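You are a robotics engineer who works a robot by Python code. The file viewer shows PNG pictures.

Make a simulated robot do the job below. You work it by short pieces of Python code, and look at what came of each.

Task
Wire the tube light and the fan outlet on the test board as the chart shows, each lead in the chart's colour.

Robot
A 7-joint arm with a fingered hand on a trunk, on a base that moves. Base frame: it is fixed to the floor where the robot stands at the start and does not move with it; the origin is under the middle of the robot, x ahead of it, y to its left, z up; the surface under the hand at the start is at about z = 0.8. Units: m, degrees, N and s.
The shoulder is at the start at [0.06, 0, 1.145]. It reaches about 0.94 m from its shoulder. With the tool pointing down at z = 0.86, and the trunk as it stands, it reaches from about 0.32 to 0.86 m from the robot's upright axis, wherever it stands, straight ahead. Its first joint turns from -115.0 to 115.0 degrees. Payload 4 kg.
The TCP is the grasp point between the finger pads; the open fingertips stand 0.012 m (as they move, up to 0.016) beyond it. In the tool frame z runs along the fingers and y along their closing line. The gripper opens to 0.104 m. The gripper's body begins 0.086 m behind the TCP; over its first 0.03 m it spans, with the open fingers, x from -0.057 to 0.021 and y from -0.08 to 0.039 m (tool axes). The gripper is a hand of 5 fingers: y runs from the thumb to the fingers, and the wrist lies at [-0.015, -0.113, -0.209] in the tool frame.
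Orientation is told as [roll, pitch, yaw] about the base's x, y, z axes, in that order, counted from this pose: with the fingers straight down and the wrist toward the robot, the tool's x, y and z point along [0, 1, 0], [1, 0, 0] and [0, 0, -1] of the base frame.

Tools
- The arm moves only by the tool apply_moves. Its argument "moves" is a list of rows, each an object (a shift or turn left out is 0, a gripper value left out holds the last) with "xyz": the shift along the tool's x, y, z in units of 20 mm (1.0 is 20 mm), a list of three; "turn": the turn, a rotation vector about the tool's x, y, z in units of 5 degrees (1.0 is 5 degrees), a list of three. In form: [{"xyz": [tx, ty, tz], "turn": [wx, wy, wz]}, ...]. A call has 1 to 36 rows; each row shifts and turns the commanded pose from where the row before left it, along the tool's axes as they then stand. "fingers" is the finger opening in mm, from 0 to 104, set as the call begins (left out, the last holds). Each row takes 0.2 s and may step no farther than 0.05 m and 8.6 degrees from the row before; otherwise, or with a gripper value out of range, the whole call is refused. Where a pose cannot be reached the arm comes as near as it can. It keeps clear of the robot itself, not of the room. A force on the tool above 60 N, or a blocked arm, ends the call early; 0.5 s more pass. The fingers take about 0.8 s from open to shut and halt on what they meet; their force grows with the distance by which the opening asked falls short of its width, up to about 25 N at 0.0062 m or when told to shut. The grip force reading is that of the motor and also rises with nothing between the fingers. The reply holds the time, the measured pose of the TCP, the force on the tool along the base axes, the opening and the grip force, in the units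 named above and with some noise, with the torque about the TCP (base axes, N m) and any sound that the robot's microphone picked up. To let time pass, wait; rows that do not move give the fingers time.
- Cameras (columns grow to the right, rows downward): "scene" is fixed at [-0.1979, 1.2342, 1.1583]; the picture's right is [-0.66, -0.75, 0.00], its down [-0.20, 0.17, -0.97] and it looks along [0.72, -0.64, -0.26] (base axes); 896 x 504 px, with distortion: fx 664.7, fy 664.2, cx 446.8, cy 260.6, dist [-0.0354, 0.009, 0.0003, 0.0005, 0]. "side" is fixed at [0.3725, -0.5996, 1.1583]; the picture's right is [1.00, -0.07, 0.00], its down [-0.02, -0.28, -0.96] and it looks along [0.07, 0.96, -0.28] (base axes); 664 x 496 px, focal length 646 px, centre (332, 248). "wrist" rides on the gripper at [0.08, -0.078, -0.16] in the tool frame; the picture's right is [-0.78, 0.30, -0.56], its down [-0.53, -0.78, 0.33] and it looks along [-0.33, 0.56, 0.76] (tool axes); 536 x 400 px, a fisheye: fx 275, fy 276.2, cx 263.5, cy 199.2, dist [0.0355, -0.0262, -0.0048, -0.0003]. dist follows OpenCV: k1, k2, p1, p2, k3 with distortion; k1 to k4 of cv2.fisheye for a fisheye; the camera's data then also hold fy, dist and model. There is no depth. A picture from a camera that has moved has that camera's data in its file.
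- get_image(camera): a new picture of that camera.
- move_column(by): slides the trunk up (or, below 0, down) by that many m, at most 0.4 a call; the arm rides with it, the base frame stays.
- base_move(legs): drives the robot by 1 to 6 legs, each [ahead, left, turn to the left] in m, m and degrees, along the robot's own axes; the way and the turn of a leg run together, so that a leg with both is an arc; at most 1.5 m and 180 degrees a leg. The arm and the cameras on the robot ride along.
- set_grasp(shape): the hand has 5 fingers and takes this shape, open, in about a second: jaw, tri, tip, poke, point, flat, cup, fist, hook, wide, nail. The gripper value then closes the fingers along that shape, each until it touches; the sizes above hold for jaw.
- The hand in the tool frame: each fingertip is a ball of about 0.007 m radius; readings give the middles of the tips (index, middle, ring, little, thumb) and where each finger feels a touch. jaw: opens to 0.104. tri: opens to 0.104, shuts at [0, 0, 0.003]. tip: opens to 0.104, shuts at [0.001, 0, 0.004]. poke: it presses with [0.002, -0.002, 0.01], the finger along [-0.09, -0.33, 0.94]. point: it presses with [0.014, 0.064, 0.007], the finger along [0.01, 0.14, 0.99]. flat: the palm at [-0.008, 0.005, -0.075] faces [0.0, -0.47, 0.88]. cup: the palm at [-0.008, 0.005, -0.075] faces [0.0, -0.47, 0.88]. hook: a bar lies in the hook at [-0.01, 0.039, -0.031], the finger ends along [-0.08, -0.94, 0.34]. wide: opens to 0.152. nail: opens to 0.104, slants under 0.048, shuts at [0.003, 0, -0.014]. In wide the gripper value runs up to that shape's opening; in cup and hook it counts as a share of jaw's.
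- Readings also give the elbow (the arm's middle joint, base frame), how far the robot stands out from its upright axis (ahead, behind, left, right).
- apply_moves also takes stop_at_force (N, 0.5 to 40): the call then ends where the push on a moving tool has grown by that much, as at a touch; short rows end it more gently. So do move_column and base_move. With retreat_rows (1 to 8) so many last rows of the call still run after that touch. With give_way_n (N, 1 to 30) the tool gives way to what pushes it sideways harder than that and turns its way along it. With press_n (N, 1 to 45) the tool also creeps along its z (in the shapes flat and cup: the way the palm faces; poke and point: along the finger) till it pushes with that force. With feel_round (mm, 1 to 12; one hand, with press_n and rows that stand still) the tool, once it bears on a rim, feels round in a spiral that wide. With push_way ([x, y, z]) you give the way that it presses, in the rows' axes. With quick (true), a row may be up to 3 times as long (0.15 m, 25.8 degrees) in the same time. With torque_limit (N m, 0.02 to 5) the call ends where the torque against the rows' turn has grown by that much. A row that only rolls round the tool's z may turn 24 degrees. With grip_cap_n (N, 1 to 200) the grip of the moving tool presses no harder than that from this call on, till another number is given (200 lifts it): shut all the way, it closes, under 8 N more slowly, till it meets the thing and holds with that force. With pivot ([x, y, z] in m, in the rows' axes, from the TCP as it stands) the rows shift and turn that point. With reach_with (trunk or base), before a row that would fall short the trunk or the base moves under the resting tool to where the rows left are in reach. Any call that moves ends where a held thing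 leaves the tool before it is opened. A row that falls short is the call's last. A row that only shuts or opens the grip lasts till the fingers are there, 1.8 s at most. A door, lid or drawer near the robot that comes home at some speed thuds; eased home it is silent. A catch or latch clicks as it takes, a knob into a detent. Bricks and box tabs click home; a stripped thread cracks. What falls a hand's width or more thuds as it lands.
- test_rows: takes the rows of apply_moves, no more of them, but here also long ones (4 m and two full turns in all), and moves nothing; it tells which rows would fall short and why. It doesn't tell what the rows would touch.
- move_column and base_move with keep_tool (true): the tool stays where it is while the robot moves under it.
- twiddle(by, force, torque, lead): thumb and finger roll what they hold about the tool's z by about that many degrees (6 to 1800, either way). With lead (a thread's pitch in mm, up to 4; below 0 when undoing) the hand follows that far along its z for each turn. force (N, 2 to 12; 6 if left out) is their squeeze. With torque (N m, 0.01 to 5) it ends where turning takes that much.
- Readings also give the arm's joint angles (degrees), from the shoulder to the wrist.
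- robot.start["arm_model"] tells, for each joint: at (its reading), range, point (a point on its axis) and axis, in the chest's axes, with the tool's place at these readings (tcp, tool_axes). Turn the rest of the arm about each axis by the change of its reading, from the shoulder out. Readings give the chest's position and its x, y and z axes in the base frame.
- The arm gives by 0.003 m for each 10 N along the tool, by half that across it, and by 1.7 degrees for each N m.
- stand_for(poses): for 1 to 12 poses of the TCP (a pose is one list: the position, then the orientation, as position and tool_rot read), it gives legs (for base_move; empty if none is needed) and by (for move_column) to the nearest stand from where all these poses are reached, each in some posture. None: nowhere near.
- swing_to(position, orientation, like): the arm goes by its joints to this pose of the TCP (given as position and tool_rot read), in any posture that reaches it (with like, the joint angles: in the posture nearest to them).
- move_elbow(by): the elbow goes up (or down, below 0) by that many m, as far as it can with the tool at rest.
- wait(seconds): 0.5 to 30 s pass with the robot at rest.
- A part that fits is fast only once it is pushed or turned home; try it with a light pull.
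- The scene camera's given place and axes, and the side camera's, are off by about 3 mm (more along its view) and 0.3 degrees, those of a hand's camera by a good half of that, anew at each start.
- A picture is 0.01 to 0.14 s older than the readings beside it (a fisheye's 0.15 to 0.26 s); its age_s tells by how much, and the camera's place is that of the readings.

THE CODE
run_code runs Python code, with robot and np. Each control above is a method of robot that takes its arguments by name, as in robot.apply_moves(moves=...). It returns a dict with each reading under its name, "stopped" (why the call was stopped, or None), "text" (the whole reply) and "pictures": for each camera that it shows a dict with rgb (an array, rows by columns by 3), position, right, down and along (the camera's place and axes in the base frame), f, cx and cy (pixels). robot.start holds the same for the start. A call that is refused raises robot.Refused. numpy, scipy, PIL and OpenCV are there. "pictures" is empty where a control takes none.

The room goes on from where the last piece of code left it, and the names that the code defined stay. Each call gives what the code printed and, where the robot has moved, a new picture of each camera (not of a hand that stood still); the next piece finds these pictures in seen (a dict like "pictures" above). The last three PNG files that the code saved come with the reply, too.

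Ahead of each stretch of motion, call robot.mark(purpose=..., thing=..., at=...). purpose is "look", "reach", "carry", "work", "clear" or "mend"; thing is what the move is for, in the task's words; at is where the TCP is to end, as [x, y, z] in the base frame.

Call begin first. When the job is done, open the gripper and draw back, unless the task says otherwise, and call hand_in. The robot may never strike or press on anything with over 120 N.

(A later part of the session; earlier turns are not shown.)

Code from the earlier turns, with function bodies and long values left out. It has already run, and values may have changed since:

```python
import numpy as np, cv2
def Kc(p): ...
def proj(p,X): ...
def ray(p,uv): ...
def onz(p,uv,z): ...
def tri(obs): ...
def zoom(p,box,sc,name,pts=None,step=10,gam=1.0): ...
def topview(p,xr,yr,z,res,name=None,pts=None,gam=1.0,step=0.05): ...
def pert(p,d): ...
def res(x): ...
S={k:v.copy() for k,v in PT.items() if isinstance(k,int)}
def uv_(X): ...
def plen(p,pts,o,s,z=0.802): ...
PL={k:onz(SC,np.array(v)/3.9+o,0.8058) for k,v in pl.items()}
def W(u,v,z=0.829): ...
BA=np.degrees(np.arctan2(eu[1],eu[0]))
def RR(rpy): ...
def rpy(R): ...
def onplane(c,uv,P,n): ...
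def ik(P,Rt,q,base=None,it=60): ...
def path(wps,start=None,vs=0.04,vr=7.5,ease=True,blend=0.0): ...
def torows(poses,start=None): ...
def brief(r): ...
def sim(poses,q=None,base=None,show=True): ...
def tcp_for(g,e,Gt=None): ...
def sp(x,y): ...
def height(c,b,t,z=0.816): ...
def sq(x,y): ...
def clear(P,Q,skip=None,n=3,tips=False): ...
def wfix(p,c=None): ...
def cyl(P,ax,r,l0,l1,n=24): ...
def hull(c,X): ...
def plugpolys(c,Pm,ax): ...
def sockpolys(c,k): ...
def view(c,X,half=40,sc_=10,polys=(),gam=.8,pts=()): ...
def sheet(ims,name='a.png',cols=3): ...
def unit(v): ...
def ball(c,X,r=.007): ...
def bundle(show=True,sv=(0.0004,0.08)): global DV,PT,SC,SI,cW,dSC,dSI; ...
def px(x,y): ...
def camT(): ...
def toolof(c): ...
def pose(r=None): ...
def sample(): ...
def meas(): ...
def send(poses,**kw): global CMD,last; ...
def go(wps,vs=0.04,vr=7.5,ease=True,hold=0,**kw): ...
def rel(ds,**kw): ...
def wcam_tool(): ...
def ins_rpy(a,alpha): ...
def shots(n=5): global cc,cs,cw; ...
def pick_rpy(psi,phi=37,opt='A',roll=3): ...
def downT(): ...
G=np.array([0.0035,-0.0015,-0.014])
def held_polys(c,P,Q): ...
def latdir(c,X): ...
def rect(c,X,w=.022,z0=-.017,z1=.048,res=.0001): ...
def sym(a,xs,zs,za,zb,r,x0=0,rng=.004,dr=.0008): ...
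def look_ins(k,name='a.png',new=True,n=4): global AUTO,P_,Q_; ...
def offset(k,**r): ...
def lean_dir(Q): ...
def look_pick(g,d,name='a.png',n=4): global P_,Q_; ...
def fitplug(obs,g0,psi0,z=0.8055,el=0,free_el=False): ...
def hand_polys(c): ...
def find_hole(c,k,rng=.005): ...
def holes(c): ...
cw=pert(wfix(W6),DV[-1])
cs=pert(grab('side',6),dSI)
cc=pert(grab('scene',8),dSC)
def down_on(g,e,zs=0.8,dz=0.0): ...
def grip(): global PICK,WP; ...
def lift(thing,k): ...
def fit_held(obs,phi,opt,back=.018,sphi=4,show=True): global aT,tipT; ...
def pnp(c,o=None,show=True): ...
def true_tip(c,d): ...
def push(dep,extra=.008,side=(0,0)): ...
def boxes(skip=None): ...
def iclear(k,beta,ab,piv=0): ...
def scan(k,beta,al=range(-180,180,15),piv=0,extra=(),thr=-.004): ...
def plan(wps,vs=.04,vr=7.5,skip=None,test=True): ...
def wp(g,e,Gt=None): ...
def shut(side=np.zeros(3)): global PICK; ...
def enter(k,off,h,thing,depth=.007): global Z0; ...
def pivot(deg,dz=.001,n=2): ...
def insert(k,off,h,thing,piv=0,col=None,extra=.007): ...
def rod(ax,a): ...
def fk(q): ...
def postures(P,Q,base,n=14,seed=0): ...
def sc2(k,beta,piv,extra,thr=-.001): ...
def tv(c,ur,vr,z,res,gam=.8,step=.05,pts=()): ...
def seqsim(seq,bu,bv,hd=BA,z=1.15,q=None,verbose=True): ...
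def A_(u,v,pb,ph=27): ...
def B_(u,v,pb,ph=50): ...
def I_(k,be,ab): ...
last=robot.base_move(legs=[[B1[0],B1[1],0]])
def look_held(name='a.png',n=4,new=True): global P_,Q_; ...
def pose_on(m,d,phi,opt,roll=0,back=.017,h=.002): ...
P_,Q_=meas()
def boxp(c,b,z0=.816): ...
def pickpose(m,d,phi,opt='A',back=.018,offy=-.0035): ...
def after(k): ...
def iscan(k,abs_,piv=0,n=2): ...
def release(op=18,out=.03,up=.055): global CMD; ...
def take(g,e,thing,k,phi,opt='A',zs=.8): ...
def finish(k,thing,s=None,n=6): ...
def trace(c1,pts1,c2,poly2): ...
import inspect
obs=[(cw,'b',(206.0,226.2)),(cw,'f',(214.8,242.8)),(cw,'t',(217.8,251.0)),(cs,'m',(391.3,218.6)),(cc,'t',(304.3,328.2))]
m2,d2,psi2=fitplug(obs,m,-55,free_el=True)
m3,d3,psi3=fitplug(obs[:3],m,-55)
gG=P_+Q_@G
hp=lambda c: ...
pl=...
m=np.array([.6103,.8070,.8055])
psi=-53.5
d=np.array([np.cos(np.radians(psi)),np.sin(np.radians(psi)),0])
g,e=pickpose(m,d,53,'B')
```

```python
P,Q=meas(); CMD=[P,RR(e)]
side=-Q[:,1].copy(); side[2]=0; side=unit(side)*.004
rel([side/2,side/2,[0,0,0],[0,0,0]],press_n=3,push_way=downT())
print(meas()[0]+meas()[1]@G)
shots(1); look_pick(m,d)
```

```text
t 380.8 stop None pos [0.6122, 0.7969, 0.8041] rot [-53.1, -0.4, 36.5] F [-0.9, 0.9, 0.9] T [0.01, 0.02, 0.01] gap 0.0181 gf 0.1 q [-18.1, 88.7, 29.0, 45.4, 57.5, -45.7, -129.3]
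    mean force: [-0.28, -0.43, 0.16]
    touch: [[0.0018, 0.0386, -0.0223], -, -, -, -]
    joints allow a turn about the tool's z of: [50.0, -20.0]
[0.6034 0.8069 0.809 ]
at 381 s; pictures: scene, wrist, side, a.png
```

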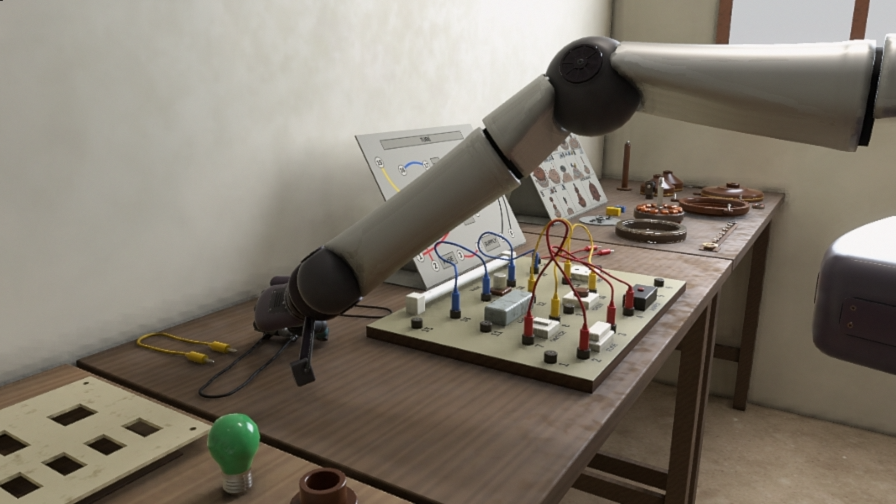

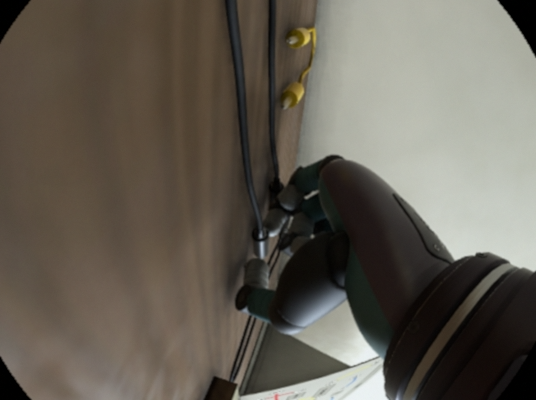

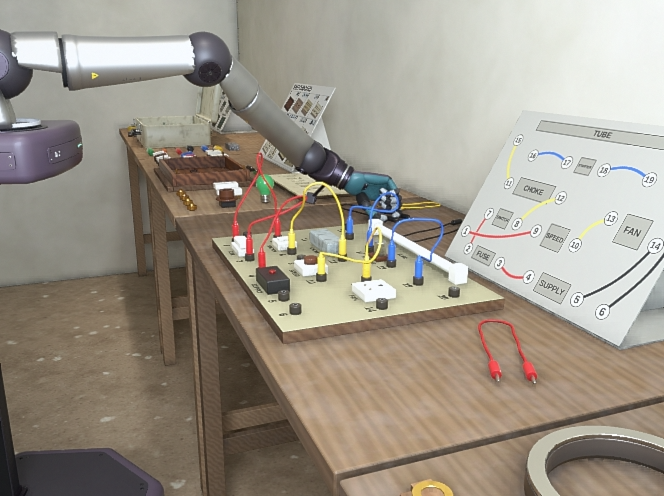

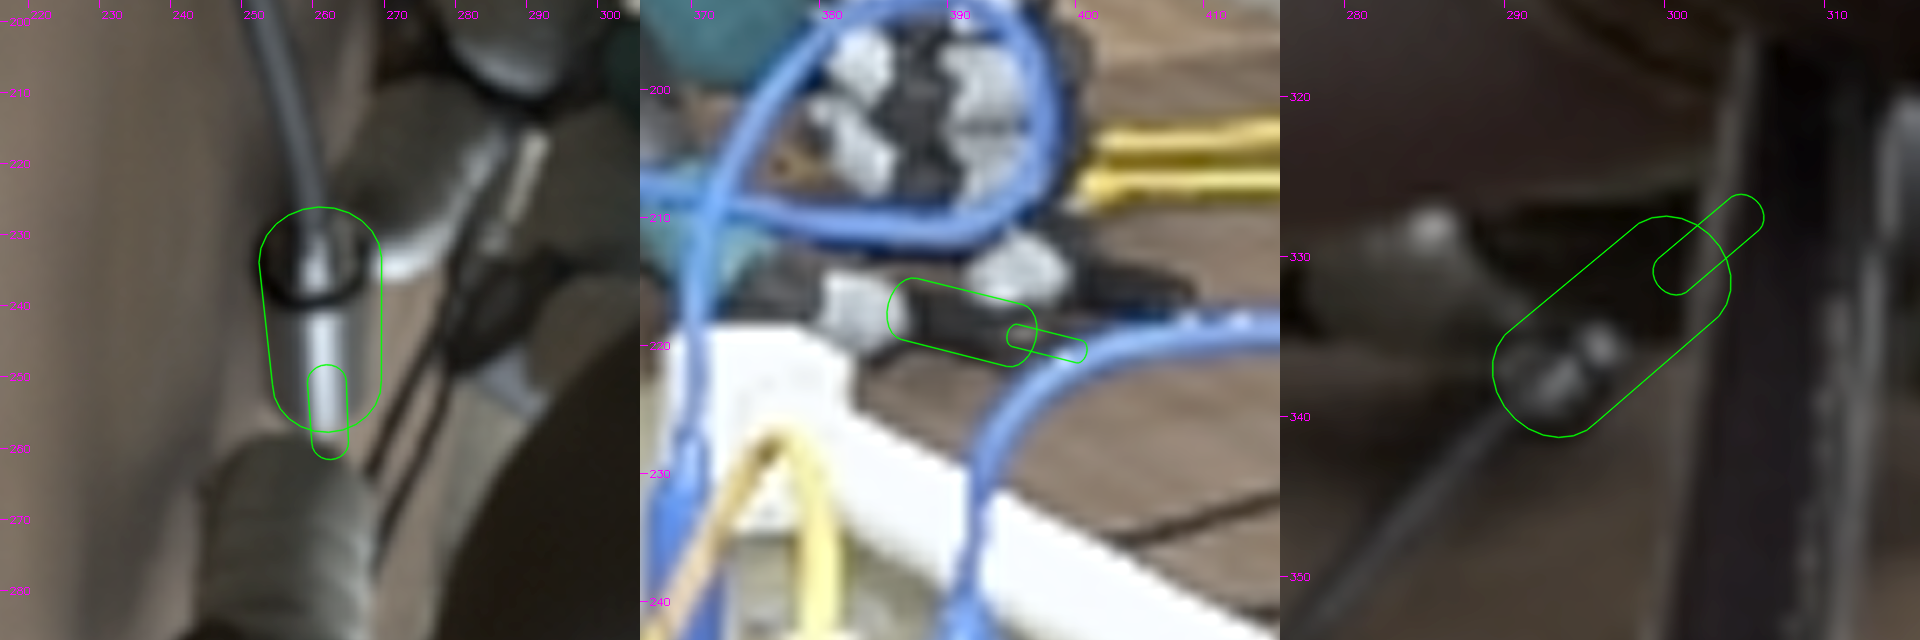

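```python
grip()
if last['finger_gap']>.004:
    lift('black lead, first plug',5)
    fit_held([],53,'B',back=.018,sphi=1,show=False)
    shots(1); look_held()
```

```text
t 382.2 stop None pos [0.6118, 0.7985, 0.8023] rot [-53.0, -0.5, 36.5] F [-1.3, -1.3, 2.1] T [0.09, -0.04, 0.03] gap 0.0186 gf 0.2 q [-18.2, 88.9, 28.9, 45.2, 57.5, -45.6, -129.1]
    mean force: [-0.57, -0.34, 1.71]
    touch: [[0.0039, 0.04, -0.0218], -, -, -, [0.008, -0.0134, -0.0072]]
    joints allow a turn about the tool's z of: [50.0, -20.0]
t 384.1 stop None pos [0.612, 0.7986, 0.802] rot [-53.0, -0.4, 36.5] F [1.1, 0.9, 1.6] T [0.06, 0.02, -0.03] gap 0.0071 gf 5.2 q [-18.2, 88.9, 28.9, 45.1, 57.5, -45.6, -129.2]
    mean force: [0.47, 0.68, 2.95]
    touch: [[0.0047, 0.0051, -0.0097], -, -, -, [0.0032, -0.0069, -0.0135]]
    joints allow a turn about the tool's z of: [50.0, -20.0]
G at pick [0.6024 0.8083 0.8069] [0.0035, 0.0097, -0.0139] [0.0022, -0.0137, -0.0144]
t 385.2 stop None pos [0.6111, 0.7978, 0.8196] rot [-53.0, -0.1, 36.5] F [0.6, 0.3, -0.2] T [-0.04, 0.0, 0.01] gap 0.0067 gf 3.2 q [-17.5, 86.3, 29.3, 47.6, 58.6, -46.1, -130.3]
    touch: [[0.0039, 0.0054, -0.0129], -, -, -, [0.0028, -0.007, -0.0141]]
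    joints allow a turn about the tool's z of: [50.0, -20.0]
    off cmd mm [-0.4 -0.8 -1.8] deg [-0.13  0.23  0.02]
t 386.1 stop None pos [0.6116, 0.7989, 0.8352] rot [-53.0, -0.2, 36.5] F [-0.8, -0.5, -0.1] T [0.03, -0.01, 0.02] gap 0.0063 gf 8.3 q [-17.1, 84.2, 29.6, 49.4, 59.4, -46.6, -131.0]
    touch: [[0.0023, 0.0041, -0.0093], -, -, -, [0.0024, -0.0076, -0.0112]]
    joints allow a turn about the tool's z of: [60.0, -20.0]
    off cmd mm [-0.6  0.2 -0.4] deg [-0.04 -0.02 -0.03]
at 386 s; pictures: scene, wrist, side, a.png
```

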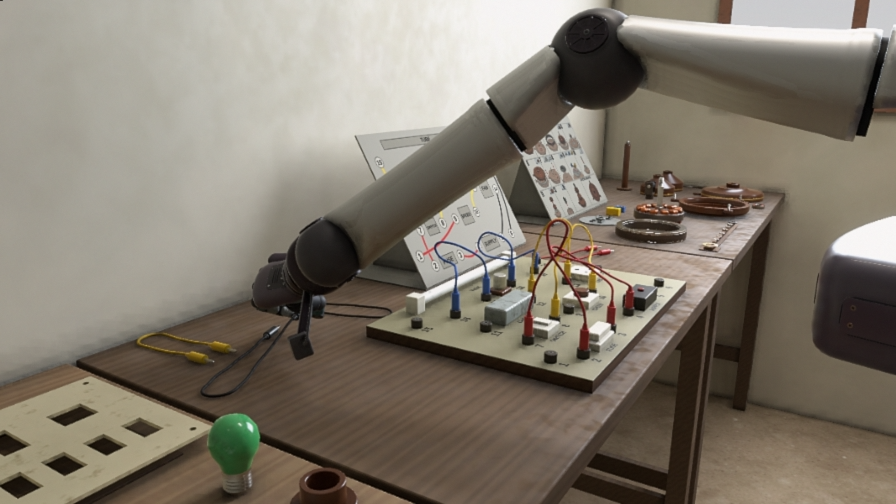

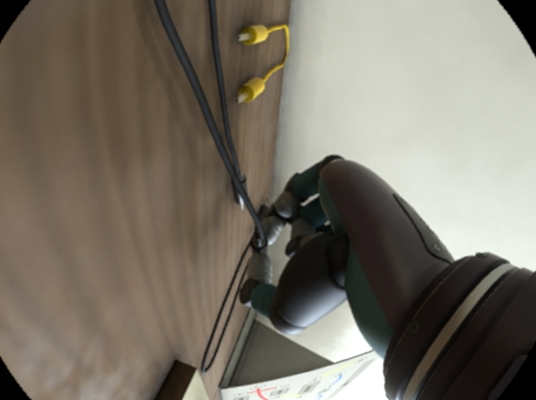

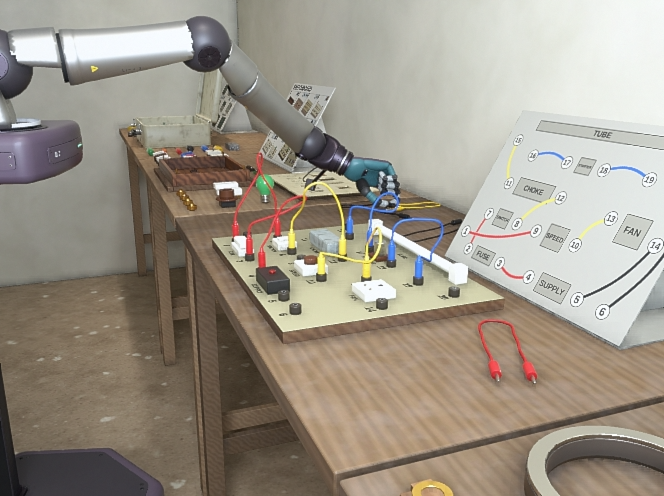

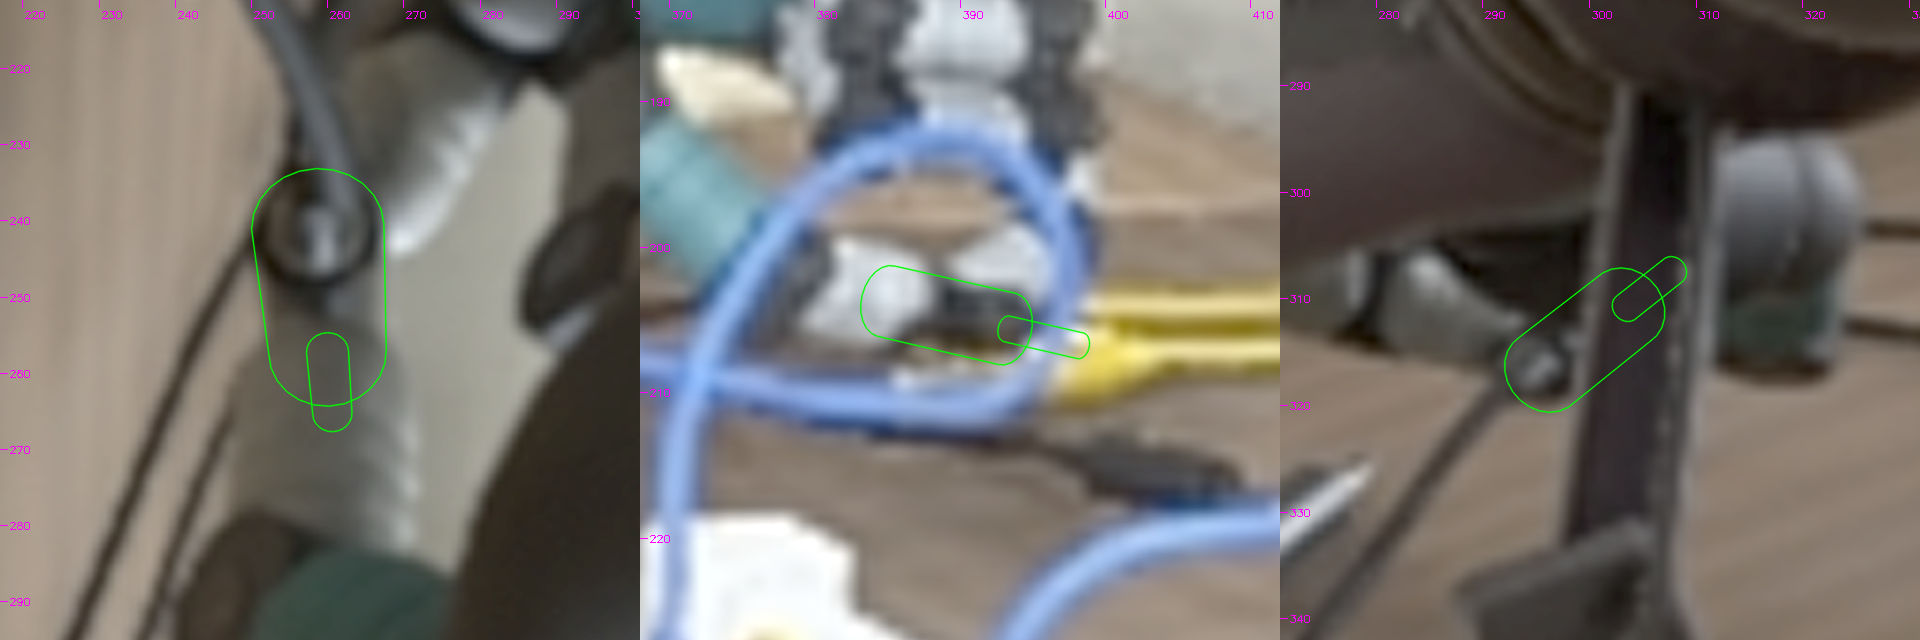

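```python
print({k:tuple(np.round(uv_(v),3)) for k,v in S.items()})
q0=np.array(last['joint angles']); hd=0.3
def E(b,ab,p=0): return [b,p,ab+BA]
for eL in (E(-53,18),E(-60,10),E(-45,0)):
    print('lift',eL)
    q=seqsim([('up1',W(.2,.31,1.05),E(-53,18)),('up2',W(.09,.29,1.25),eL),('up3',W(.07,.22,1.40),eL)],-.572,.28,hd=hd,q=q0)
for bv in (-.15,-.25):
    print('base',bv)
    q2=seqsim([('over',W(-.02,-.5,1.25),E(-45,0)),('lay',W(-.06,-.46,1.15),E(-40,0)),('turn',W(-.17,-.33,1.03),E(10,5)),('h5',S[5]+[0,0,.04],E(37,22)),('pick',)+B_(-.04,-.37,-85,45),('14',)+I_(14,45,-20),('R1',)+B_(.038,-.406,-118,50)],-.56,bv,hd=hd,q=q)
```

```text
{1: (np.float64(-0.105), np.float64(0.215)), 3: (np.float64(-0.135), np.float64(0.075)), 6: (np.float64(-0.135), np.float64(-0.184)), 7: (np.float64(-0.055), np.float64(0.175)), 8: (np.float64(-0.055), np.float64(0.086)), 9: (np.float64(-0.055), np.float64(0.03)), 10: (np.float64(-0.055), np.float64(-0.07)), 13: (np.float64(0.005), np.float64(-0.109)), 14: (np.float64(-0.015), np.float64(-0.209)), 15: (np.float64(0.105), np.float64(0.205)), 16: (np.float64(0.08), np.float64(0.14)), 17: (np.float64(0.08), np.float64(0.045)), 18: (np.float64(0.08), np.float64(-0.045)), 19: (np.float64(0.08), np.float64(-0.14)), 20: (np.float64(0.105), np.float64(-0.205)), 2: (np.float64(-0.135), np.float64(0.181)), 4: (np.float64(-0.134), np.float64(-0.012)), 11: (np.float64(0.017), np.float64(0.163)), 5: (np.float64(-0.135), np.float64(-0.129)), 12: (np.float64(0.015), np.float64(0.016))}
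lift [-53, 0, np.float64(34.81003399675009)]
up1 [ -47.  136.   10.    2.   23.  -37. -115.] margin 0 err 0.101 elbow [-0.28  0.44] 1.33
up2 [ -55.  105.    9.    7.   19.  -26. -130.] margin 0 err 0.073 elbow [-0.4   0.38] 1.46
up3 [ -44.   94.   15.    2.   29.  -12. -155.] margin 0 err 0.088 elbow [-0.43  0.32] 1.49
lift [-60, 0, np.float64(26.81003399675009)]
up1 [ -47.  136.   10.    2.   23.  -37. -115.] margin 0 err 0.101 elbow [-0.28  0.44] 1.33
up2 [ -62.  113.    0.    4.   17.  -19. -123.] margin 0 err 0.078 elbow [-0.39  0.42] 1.43
up3 [ -54.   99.    4.    2.   22.   -9. -145.] margin 0 err 0.094 elbow [-0.42  0.35] 1.47
lift [-45, 0, np.float64(16.81003399675009)]
up1 [ -47.  136.   10.    2.   23.  -37. -115.] margin 0 err 0.101 elbow [-0.28  0.44] 1.33
up2 [ -52.  111.   10.    2.   28.   -7. -122.] margin 0 err 0.086 elbow [-0.37  0.39] 1.44
up3 [ -45.  100.   11.    2.   31.    6. -142.] margin 0 err 0.193 elbow [-0.41  0.34] 1.47
base -0.15
over [  -6.   93.   19.   15.   50.  -37. -172.] margin 0 err 0.000 elbow [-0.41 -0.17] 1.49
lay [ -11.   92.   17.   33.   48.  -51. -166.] margin 1 err 0.000 elbow [-0.41 -0.17] 1.49
turn [  95.  113.  123.   50.   52.  -37. -172.] margin 0 err 0.000 elbow [-0.55 -0.37] 1.43
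h5 [  60.  153.  104.   42.   44.  -46. -172.] margin 0 err 0.000 elbow [-0.38 -0.49] 1.23
pick [ -13.  143.   32.   35.   79. -101. -172.] margin 0 err 0.000 elbow [-0.18 -0.14] 1.29
14 [  57.  155.  100.   36.   28.  -75. -126.] margin 0 err 0.003 elbow [-0.37 -0.48] 1.22
R1 [-22. 155.  21.   2.  -6. -26. -57.] margin 0 err 0.057 elbow [-0.17 -0.09] 1.22
base -0.25
over [ -35.   88.    4.   23.   26.  -33. -143.] margin 4 err 0.000 elbow [-0.44 -0.24] 1.49
lay [ -48.   90.   -7.   40.   12.  -45. -120.] margin 24 err 0.000 elbow [-0.44 -0.22] 1.49
turn [  88.  102.  128.   60.   68.  -48. -172.] margin 0 err 0.022 elbow [-0.52 -0.41] 1.47
h5 [  44.  153.  104.   46.   54.  -62. -172.] margin 0 err 0.000 elbow [-0.3  -0.54] 1.23
pick [ -34.  144.   28.   37.   97.  -96. -172.] margin 0 err 0.000 elbow [-0.21 -0.13] 1.28
14 [  38.  151.   94.   40.   39.  -91. -123.] margin 2 err 0.000 elbow [-0.28 -0.52] 1.25
R1 [-33. 155.  21.   2.   5. -20. -60.] margin 0 err 0.028 elbow [-0.19 -0.13] 1.22
at 386 s; pictures: none, as the robot has not moved
```

```python
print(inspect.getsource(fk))
import dis
used=set()
for n_,v_ in list(globals().items()):
    if inspect.isfunction(v_) and v_.__globals__ is globals():
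        def walk(co):
            for ins in dis.get_instructions(co):
                if ins.opname=='LOAD_GLOBAL': used.add(ins.argval)
            for c_ in co.co_consts:
                if hasattr(c_,'co_code'): walk(c_)
        walk(v_.__code__)
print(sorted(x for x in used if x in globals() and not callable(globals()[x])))
print(robot.start['arm_model'])
```

```text
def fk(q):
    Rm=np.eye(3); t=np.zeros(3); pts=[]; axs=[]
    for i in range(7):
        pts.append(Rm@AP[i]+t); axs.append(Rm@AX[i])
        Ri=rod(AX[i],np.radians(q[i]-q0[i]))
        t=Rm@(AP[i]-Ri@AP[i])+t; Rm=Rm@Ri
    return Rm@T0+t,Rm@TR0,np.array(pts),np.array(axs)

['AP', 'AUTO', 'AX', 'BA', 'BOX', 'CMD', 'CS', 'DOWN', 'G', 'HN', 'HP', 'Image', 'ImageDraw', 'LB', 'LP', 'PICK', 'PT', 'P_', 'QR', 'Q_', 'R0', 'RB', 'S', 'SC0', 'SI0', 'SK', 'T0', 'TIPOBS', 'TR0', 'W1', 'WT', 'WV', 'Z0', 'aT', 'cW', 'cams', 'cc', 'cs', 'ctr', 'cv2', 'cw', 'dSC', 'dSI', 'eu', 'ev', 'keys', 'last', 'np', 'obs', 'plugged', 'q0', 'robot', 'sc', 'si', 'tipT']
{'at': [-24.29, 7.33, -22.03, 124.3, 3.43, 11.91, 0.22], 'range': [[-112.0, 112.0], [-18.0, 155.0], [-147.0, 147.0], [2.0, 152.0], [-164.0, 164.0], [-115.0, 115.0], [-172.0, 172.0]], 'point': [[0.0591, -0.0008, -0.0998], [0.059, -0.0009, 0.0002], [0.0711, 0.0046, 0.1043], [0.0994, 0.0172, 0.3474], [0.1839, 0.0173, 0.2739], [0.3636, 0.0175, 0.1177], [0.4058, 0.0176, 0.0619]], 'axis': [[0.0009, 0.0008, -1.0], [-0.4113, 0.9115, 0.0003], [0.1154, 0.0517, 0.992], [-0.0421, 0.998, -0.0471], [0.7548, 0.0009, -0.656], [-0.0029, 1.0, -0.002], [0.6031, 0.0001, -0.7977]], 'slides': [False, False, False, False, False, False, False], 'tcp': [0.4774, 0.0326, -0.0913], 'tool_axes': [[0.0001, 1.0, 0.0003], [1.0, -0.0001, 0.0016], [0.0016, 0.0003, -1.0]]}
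at 386 s; pictures: none, as the robot has not moved
```

```python
q0=np.array(robot.start['arm_model']['at'],float)
qa=np.array(last['joint angles']); print(ik(*meas(),qa)[0].round(1),qa)
for eL in (E(-53,18),E(-60,10),E(-45,0)):
    print('lift',eL)
    qb=seqsim([('up1',W(.2,.31,1.05),E(-53,18)),('up2',W(.09,.29,1.25),eL),('up3',W(.07,.22,1.40),eL)],-.572,.28,hd=hd,q=qa)
for bv in (-.15,-.25):
    print('base',bv)
    q2=seqsim([('over',W(-.02,-.5,1.25),E(-45,0)),('lay',W(-.06,-.46,1.15),E(-40,0)),('turn',W(-.17,-.33,1.03),E(10,5)),('h5',S[5]+[0,0,.04],E(37,22)),('pick',)+B_(-.04,-.37,-85,45),('14',)+I_(14,45,-20),('R1',)+B_(.038,-.406,-118,50)],-.56,bv,hd=hd,q=qb)
```

```text
[ -17.3   84.6   29.6   48.7   59.4  -46.5 -131.2] [ -17.1   84.2   29.6   49.4   59.4  -46.6 -131. ]
lift [-53, 0, np.float64(34.81003399675009)]
up1 [ -12.   59.   37.   67.   74.  -55. -144.] margin 28 err 0.000 elbow [-0.22  0.24] 1.33
up2 [   1.   30.   49.   82.   94.  -59. -159.] margin 13 err 0.000 elbow [-0.35  0.21] 1.45
up3 [  23.   35.   85.   67.   90.  -75. -172.] margin 0 err 0.061 elbow [-0.36  0.14] 1.44
lift [-60, 0, np.float64(26.81003399675009)]
up1 [ -12.   59.   37.   67.   74.  -55. -144.] margin 28 err 0.000 elbow [-0.22  0.24] 1.33
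up2 [  -8.   33.   43.   79.   88.  -70. -155.] margin 17 err 0.000 elbow [-0.33  0.23] 1.44
up3 [  10.   28.   63.   67.   93.  -74. -172.] margin 0 err 0.033 elbow [-0.37  0.19] 1.46
lift [-45, 0, np.float64(16.81003399675009)]
up1 [ -12.   59.   37.   67.   74.  -55. -144.] margin 28 err 0.000 elbow [-0.22  0.24] 1.33
up2 [  -6.   36.   47.   70.   99.  -76. -152.] margin 20 err 0.000 elbow [-0.31  0.22] 1.43
up3 [   4.   33.   62.   53.   99.  -84. -172.] margin 0 err 0.015 elbow [-0.34  0.2 ] 1.45
base -0.15
over [  68.   41.   87.   90.   91.  -54. -172.] margin 0 err 0.016 elbow [-0.48 -0.4 ] 1.41
lay [  73.   42.   85.  108.   82.  -48. -156.] margin 0 err 0.000 elbow [-0.5 -0.4] 1.41
turn [  93.   68.   93.  125.  114.  -42. -170.] margin 2 err 0.000 elbow [-0.61 -0.47] 1.28
h5 [  64.   96.   68.  117.  108.  -29. -172.] margin 0 err 0.000 elbow [-0.44 -0.51] 1.11
pick [  47.   89.   53.  110.   16.  -71. -120.] margin 5 err 0.000 elbow [-0.34 -0.48] 1.16
14 [  68.  113.   75.  111.   52.  -30. -107.] margin 41 err 0.000 elbow [-0.47 -0.49] 1.01
R1 [  25.   93.   59.   76.   39.  -88. -118.] margin 27 err 0.000 elbow [-0.24 -0.4 ] 1.13
base -0.25
over [  56.   18.   69.   98.  109.  -44. -167.] margin 2 err 0.000 elbow [-0.47 -0.37] 1.48
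lay [  55.   15.   65.  115.   98.  -35. -144.] margin 9 err 0.000 elbow [-0.47 -0.36] 1.49
turn [  84.   37.   85.  135.  134.  -15. -167.] margin 5 err 0.000 elbow [-0.54 -0.47] 1.43
h5 [  33.   72.   48.  121.  127.    7. -166.] margin 6 err 0.000 elbow [-0.29 -0.52] 1.26
pick [ -75.  100.  -61.  112.  164.   23. -122.] margin 0 err 0.000 elbow [-0.32  0.03] 1.09
14 [-33.  64. -26. 115. 149.  62. -95.] margin 3 err 0.000 elbow [-0.2  -0.18] 1.31
R1 [ -44.   80.  -36.   77.  137.  -36. -113.] margin 16 err 0.000 elbow [-0.2  -0.11] 1.21
at 386 s; pictures: none, as the robot has not moved
```

```python
for ab,b,p in ((-20,-53,0),(-40,-45,0),(-20,-45,20),(-20,-45,-20),(0,-50,20),(0,-50,-20)):
    eL=E(b,ab,p); print('lift',ab,b,p)
    qb=seqsim([('up1',W(.19,.31,1.05),E(-53,10,p/3)),('up3',W(.07,.25,1.40),eL)],-.572,.28,hd=hd,q=qa)
    for bu,bv in ((-.6,-.15),(-.6,-.28)):
        q2=seqsim([('over',W(-.02,-.5,1.25),eL),('lay',W(-.06,-.46,1.15),E(-40,-20,p/2)),('turn',W(-.17,-.33,1.03),E(10,-10)),('h5',S[5]+[0,0,.04],E(37,22)),('pick',)+B_(-.04,-.37,-85,45),('14',)+I_(14,45,-20),('R1',)+B_(.038,-.406,-118,50)],bu,bv,hd=hd,q=qb,verbose=False)
```

```text
lift -20 -53 0
up1 [ -15.   61.   37.   63.   76.  -63. -142.] margin 30 err 0.000 elbow [-0.21  0.25] 1.32
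up3 [ -21.   42.   39.   32.   90. -102. -172.] margin 0 err 0.004 elbow [-0.28  0.28] 1.41
(-0.6, -0.15, 1.15) over m3 | lay m16 | turn m3 | h5 m0 | pick m4 | 14 m42 | R1 m31
(-0.6, -0.28, 1.15) over m5 | lay m26 | turn m18 | h5 m17 | pick m0 | 14 m3 | R1 m8
lift -40 -45 0
up1 [ -15.   61.   37.   63.   76.  -63. -142.] margin 30 err 0.000 elbow [-0.21  0.25] 1.32
up3 [ -37.   64.   27.    2.   83. -112. -172.] margin 0 err 0.107 elbow [-0.22  0.37] 1.3
(-0.6, -0.15, 1.15) over m4 | lay m22 | turn m5 | h5 m0 | pick m4 | 14 m42 | R1 m31
(-0.6, -0.28, 1.15) over m4 | lay m32 | turn m18 | h5 m17 | pick m0 | 14 m3 | R1 m8
lift -20 -45 20
up1 [ -15.   62.   39.   58.   82.  -65. -153.] margin 19 err 0.000 elbow [-0.21  0.26] 1.31
up3 [ -36.   60.   39.    2.   86. -111. -172.] margin 0 err 0.138 elbow [-0.23  0.36] 1.32
(-0.6, -0.15, 1.15) over m0 ERR0.063 | lay m0 ERR0.030 | turn m21 | h5 m1 | pick m5 | 14 m39 | R1 m30
(-0.6, -0.28, 1.15) over m0 | lay m6 | turn m18 | h5 m17 | pick m0 | 14 m3 | R1 m8
lift -20 -45 -20
up1 [ -14.   59.   36.   68.   70.  -62. -131.] margin 41 err 0.000 elbow [-0.21  0.25] 1.33
up3 [ -12.   31.   42.   56.   89.  -90. -144.] margin 25 err 0.000 elbow [-0.33  0.25] 1.45
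(-0.6, -0.15, 1.15) over m29 | lay m41 | turn m5 | h5 m0 | pick m4 | 14 m42 | R1 m31
(-0.6, -0.28, 1.15) over m28 | lay m37 | turn m18 | h5 m17 | pick m0 | 14 m3 | R1 m8
lift 0 -50 20
up1 [ -15.   62.   39.   58.   82.  -65. -153.] margin 19 err 0.000 elbow [-0.21  0.26] 1.31
up3 [ -20.   46.   55.   19.   89. -104. -172.] margin 0 err 0.163 elbow [-0.26  0.28] 1.39
(-0.6, -0.15, 1.15) over m0 ERR0.128 | lay m0 ERR0.083 | turn m21 | h5 m1 | pick m5 | 14 m40 | R1 m30
(-0.6, -0.28, 1.15) over m0 ERR0.053 | lay m0 ERR0.010 | turn m18 | h5 m17 | pick m34 | 14 m38 | R1 m23
lift 0 -50 -20
up1 [ -14.   59.   36.   68.   70.  -62. -131.] margin 41 err 0.000 elbow [-0.21  0.25] 1.33
up3 [   0.   22.   47.   72.   93.  -69. -148.] margin 24 err 0.000 elbow [-0.39  0.23] 1.48
(-0.6, -0.15, 1.15) over m26 | lay m37 | turn m3 | h5 m0 | pick m4 | 14 m42 | R1 m31
(-0.6, -0.28, 1.15) over m27 | lay m32 | turn m18 | h5 m17 | pick m0 | 14 m3 | R1 m8
at 386 s; pictures: none, as the robot has not moved
```

```python
eL=E(-50,0,-20)
wps=[wp(W(.245,.305,1.0),E(-53,15,-5)),wp(W(.24,.31,1.2),E(-52,8,-14)),wp(W(.17,.29,1.33),E(-51,3,-18)),wp(W(.07,.26,1.405),eL)]
ok=plan(wps,vs=.036)
if ok:
    robot.mark(purpose='carry',thing='black lead, first plug',at=list(S[5]+[0,0,.016]))
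    go(wps,vs=.036); shots(1)
    sheet([cc['rgb'],cs['rgb']],'a.png')
```

```text
sim q [ -15.   63.   36.   56.   71.  -56. -140.] err 0.0000 margin 32 elbow [0.19 0.64 1.3 ] wrist [0.42 0.87 1.18]
sim q [ -14.   45.   42.   53.   81.  -68. -149.] err 0.0000 margin 23 elbow [0.13 0.61 1.39] wrist [0.37 0.87 1.39]
sim q [  -1.   21.   48.   71.   93.  -71. -149.] err 0.0000 margin 23 elbow [0.02 0.56 1.47] wrist [0.26 0.81 1.5 ]
20 rows; clearance (0.0849, 'ttip', 'table')
every row is in reach
t 391.5 stop None pos [0.4558, 0.706, 1.4011] rot [-50.2, -19.8, 16.8] F [-0.3, -0.2, -0.8] T [-0.02, -0.01, -0.01] gap 0.0064 gf 7.6 q [-0.9, 21.1, 47.6, 70.9, 93.0, -70.7, -149.2]
    touch: [[0.0022, 0.0038, -0.0098], -, -, -, [0.0019, -0.008, -0.0096]]
    joints allow a turn about the tool's z of: [100.0, -10.0]
    off cmd mm [-1.6 -0.7  0.9] deg [-0.28  0.01 -0.12]
at 392 s; pictures: scene, wrist, side, a.png
```

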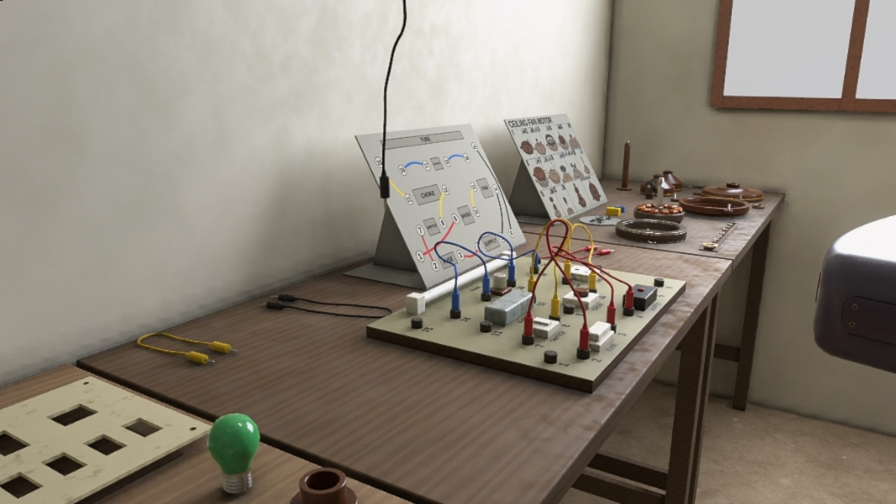

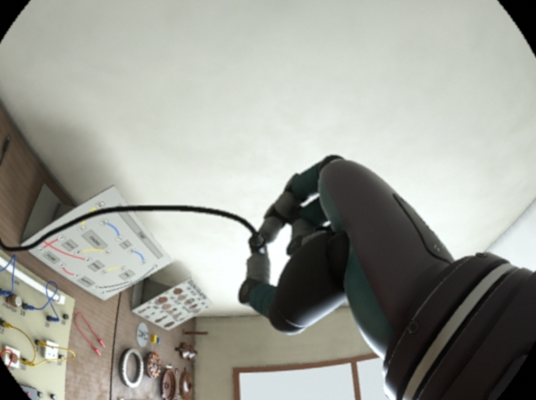

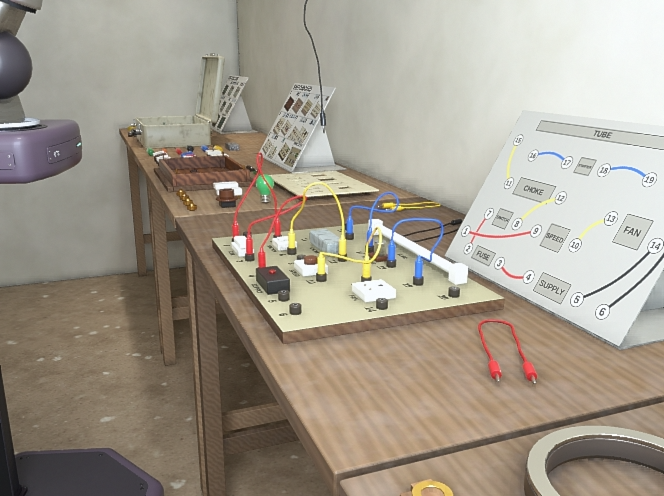

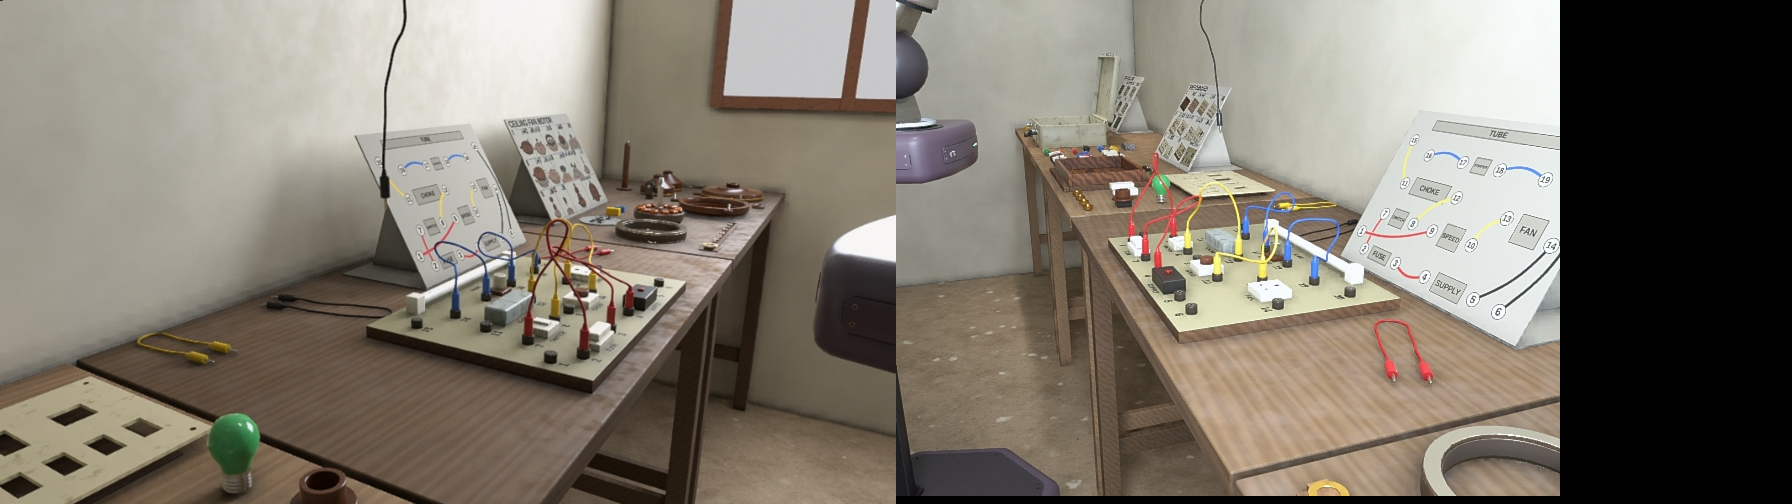

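```python
X,rs_=tri([(cc,(385,199)),(cs,(323,127))]); print(uv_(X),X,rs_)
gN=meas()[0]+meas()[1]@G; print(uv_(gN),gN)
def drive(bu,bv,turn=0):
    global last,CMD
    x,y,h=last['robot x, y, heading']; t=W(bu,bv,0)[:2]-[x,y]; c,s=np.cos(np.radians(h)),np.sin(np.radians(h))
    last=robot.base_move(legs=[[float(c*t[0]+s*t[1]),float(-s*t[0]+c*t[1]),turn]]); brief(last); CMD=list(meas())
    x,y,h=last['robot x, y, heading']; print('base',uv_(np.array([x,y,0])),h)
print([k for k in last.keys()])
if X[2]>1.0:
    drive(-.585,-.285); shots(1)
```

```text
[0.0857 0.2988] [0.454  0.7595 1.016 ] [array([0.1 , 0.41]), array([ 0.06, -0.24])]
[0.0683 0.2598] [0.4486 0.7171 1.4058]
['stopped', 'text', 't', 'position', 'tool_rot', 'wrist_force', 'wrist_torque', 'finger_gap', 'grasp_force', 'shape', 'fingertips', 'touch', 'joint angles', 'elbow', "joints allow a turn about the tool's z of", 'trunk travel left (down, up)', 'robot x, y, heading', 'stands out', 'chest position', 'chest axes', 'pictures']
t 397.2 stop None pos [0.6083, 0.1516, 1.4013] rot [-50.1, -19.8, 16.8] F [1.0, 0.4, 0.5] T [0.01, 0.0, 0.03] gap 0.006 gf 7.9 q [-0.8, 21.0, 47.6, 71.1, 93.1, -70.7, -149.2]
    touch: [[0.0025, 0.0044, -0.0093], -, -, -, [0.002, -0.0077, -0.0103]]
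base [-0.5862 -0.2932] 0.5
at 398 s; pictures: scene, wrist, side
```

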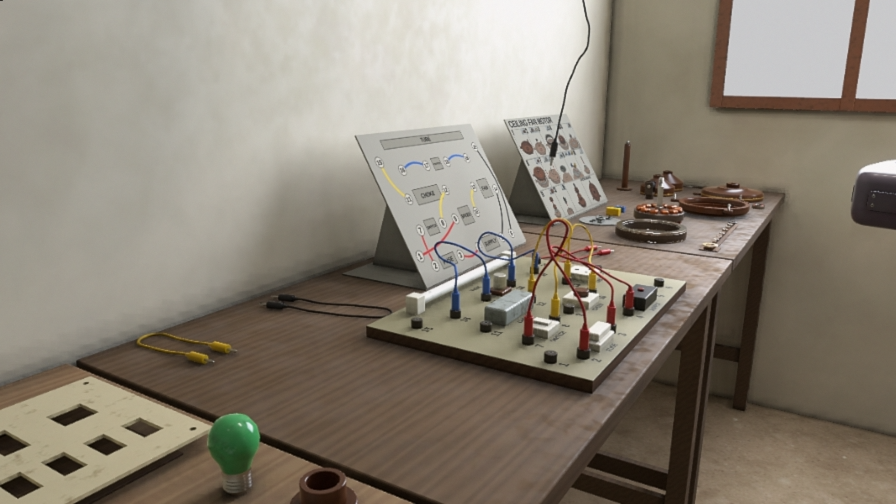

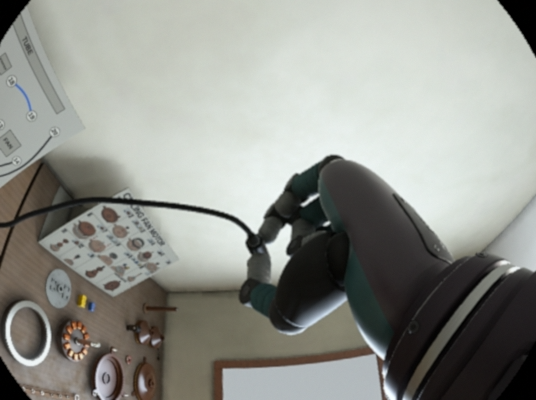

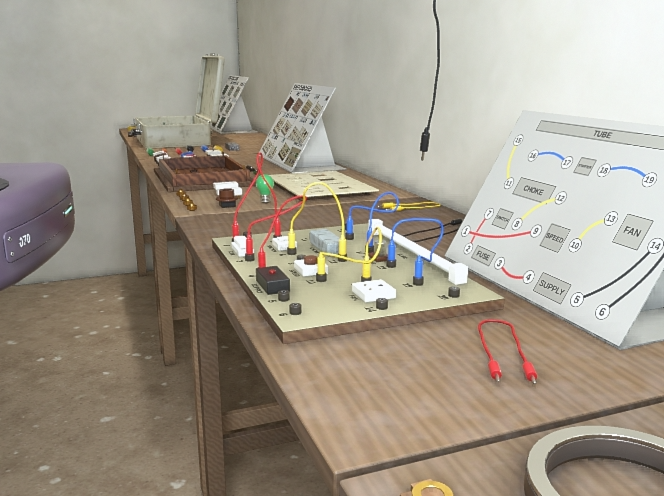

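```python
wps=[wp(W(.01,-.46,1.32),E(-50,-8,-18)),wp(W(-.035,-.525,1.205),E(-48,-12,-14)),wp(W(-.075,-.47,1.14),E(-38,-15,-9)),wp(W(-.17,-.35,1.04),E(0,-12,0))]
ok=plan(wps,vs=.036)
if ok:
    go(wps,vs=.036); shots(1)
```

```text
sim q [  20.   14.   40.   97.   91.  -51. -133.] err 0.0000 margin 24 elbow [ 0.12 -0.03  1.49] wrist [0.43 0.09 1.38]
sim q [  24.   10.   41.  122.   99.  -38. -112.] err 0.0000 margin 28 elbow [ 0.1  -0.03  1.49] wrist [0.35 0.08 1.27]
sim q [  37.    3.   46.  136.  134.   -7. -131.] err 0.0002 margin 16 elbow [ 0.06 -0.01  1.5 ] wrist [0.29 0.04 1.24]
19 rows; clearance (0.233, 'ttip', 'table')
every row is in reach
t 405.1 stop None pos [0.3976, 0.0626, 1.0266] rot [-0.3, -0.1, 4.8] F [-0.1, 0.0, 0.5] T [-0.02, -0.02, 0.02] gap 0.0 gf 18.0 q [33.3, 2.3, 42.7, 136.3, 138.0, -6.6, -135.4]
    joints allow a turn about the tool's z of: [0.0, 0.0]
    off cmd mm [-1.1  1.8  0.3] deg [-0.27 -0.1  -0.01]
at 405 s; pictures: scene, wrist, side
```

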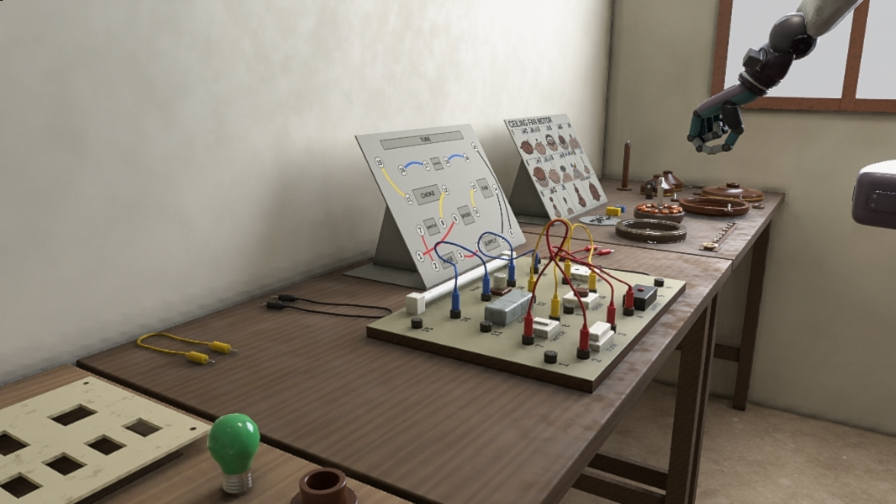

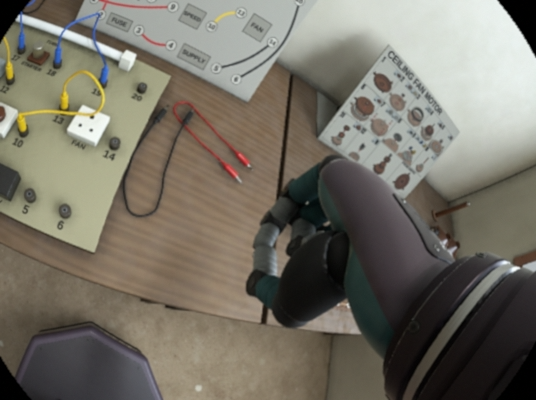

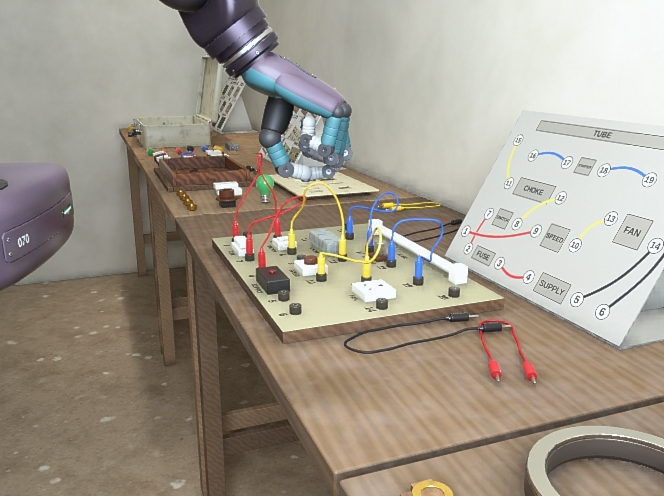

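```python
print(last['text'])
shots(4)
sheet([tv(cs,(-.2,.2),(-.5,-.18),.805,.0004),tv(cw,(-.2,.2),(-.5,-.18),.805,.0004)],'a.png')
sheet([view(cs,(480,325),40,10),view(cw,(178,120),40,10)],'b.png')
```

```text
t: 405.1
position: [0.3976, 0.0626, 1.0266]
tool_rot: [-0.3, -0.1, 4.8]
wrist_force: [-0.1, 0.0, 0.5]
wrist_torque: [-0.02, -0.02, 0.02]
finger_gap: 0.0
grasp_force: 18.0
shape: nail
fingertips: [[0.0037, 0.0023, -0.0138], [-0.0075, -0.0023, -0.0578], [-0.0252, -0.0045, -0.0643], [-0.0369, -0.0051, -0.0706], [0.0017, -0.0073, -0.0153]]
joint angles: [33.3, 2.3, 42.7, 136.3, 138.0, -6.6, -135.4]
elbow: [0.0558, -0.006, 1.4959]
joints allow a turn about the tool's z of: [0.0, 0.0]
trunk travel left (down, up): [-0.727, 0.263]
robot x, y, heading: [-0.0202, 0.0001, 0.3]
stands out: [0.462, 0.276, 0.276, 0.276]
chest position: [-0.0162, 0.0015, 1.1462]
chest axes: [[1.0, 0.0064, -0.0006], [-0.0064, 1.0, -0.0007], [0.0006, 0.0007, 1.0]]
at 408 s; pictures: a.png, b.png
```

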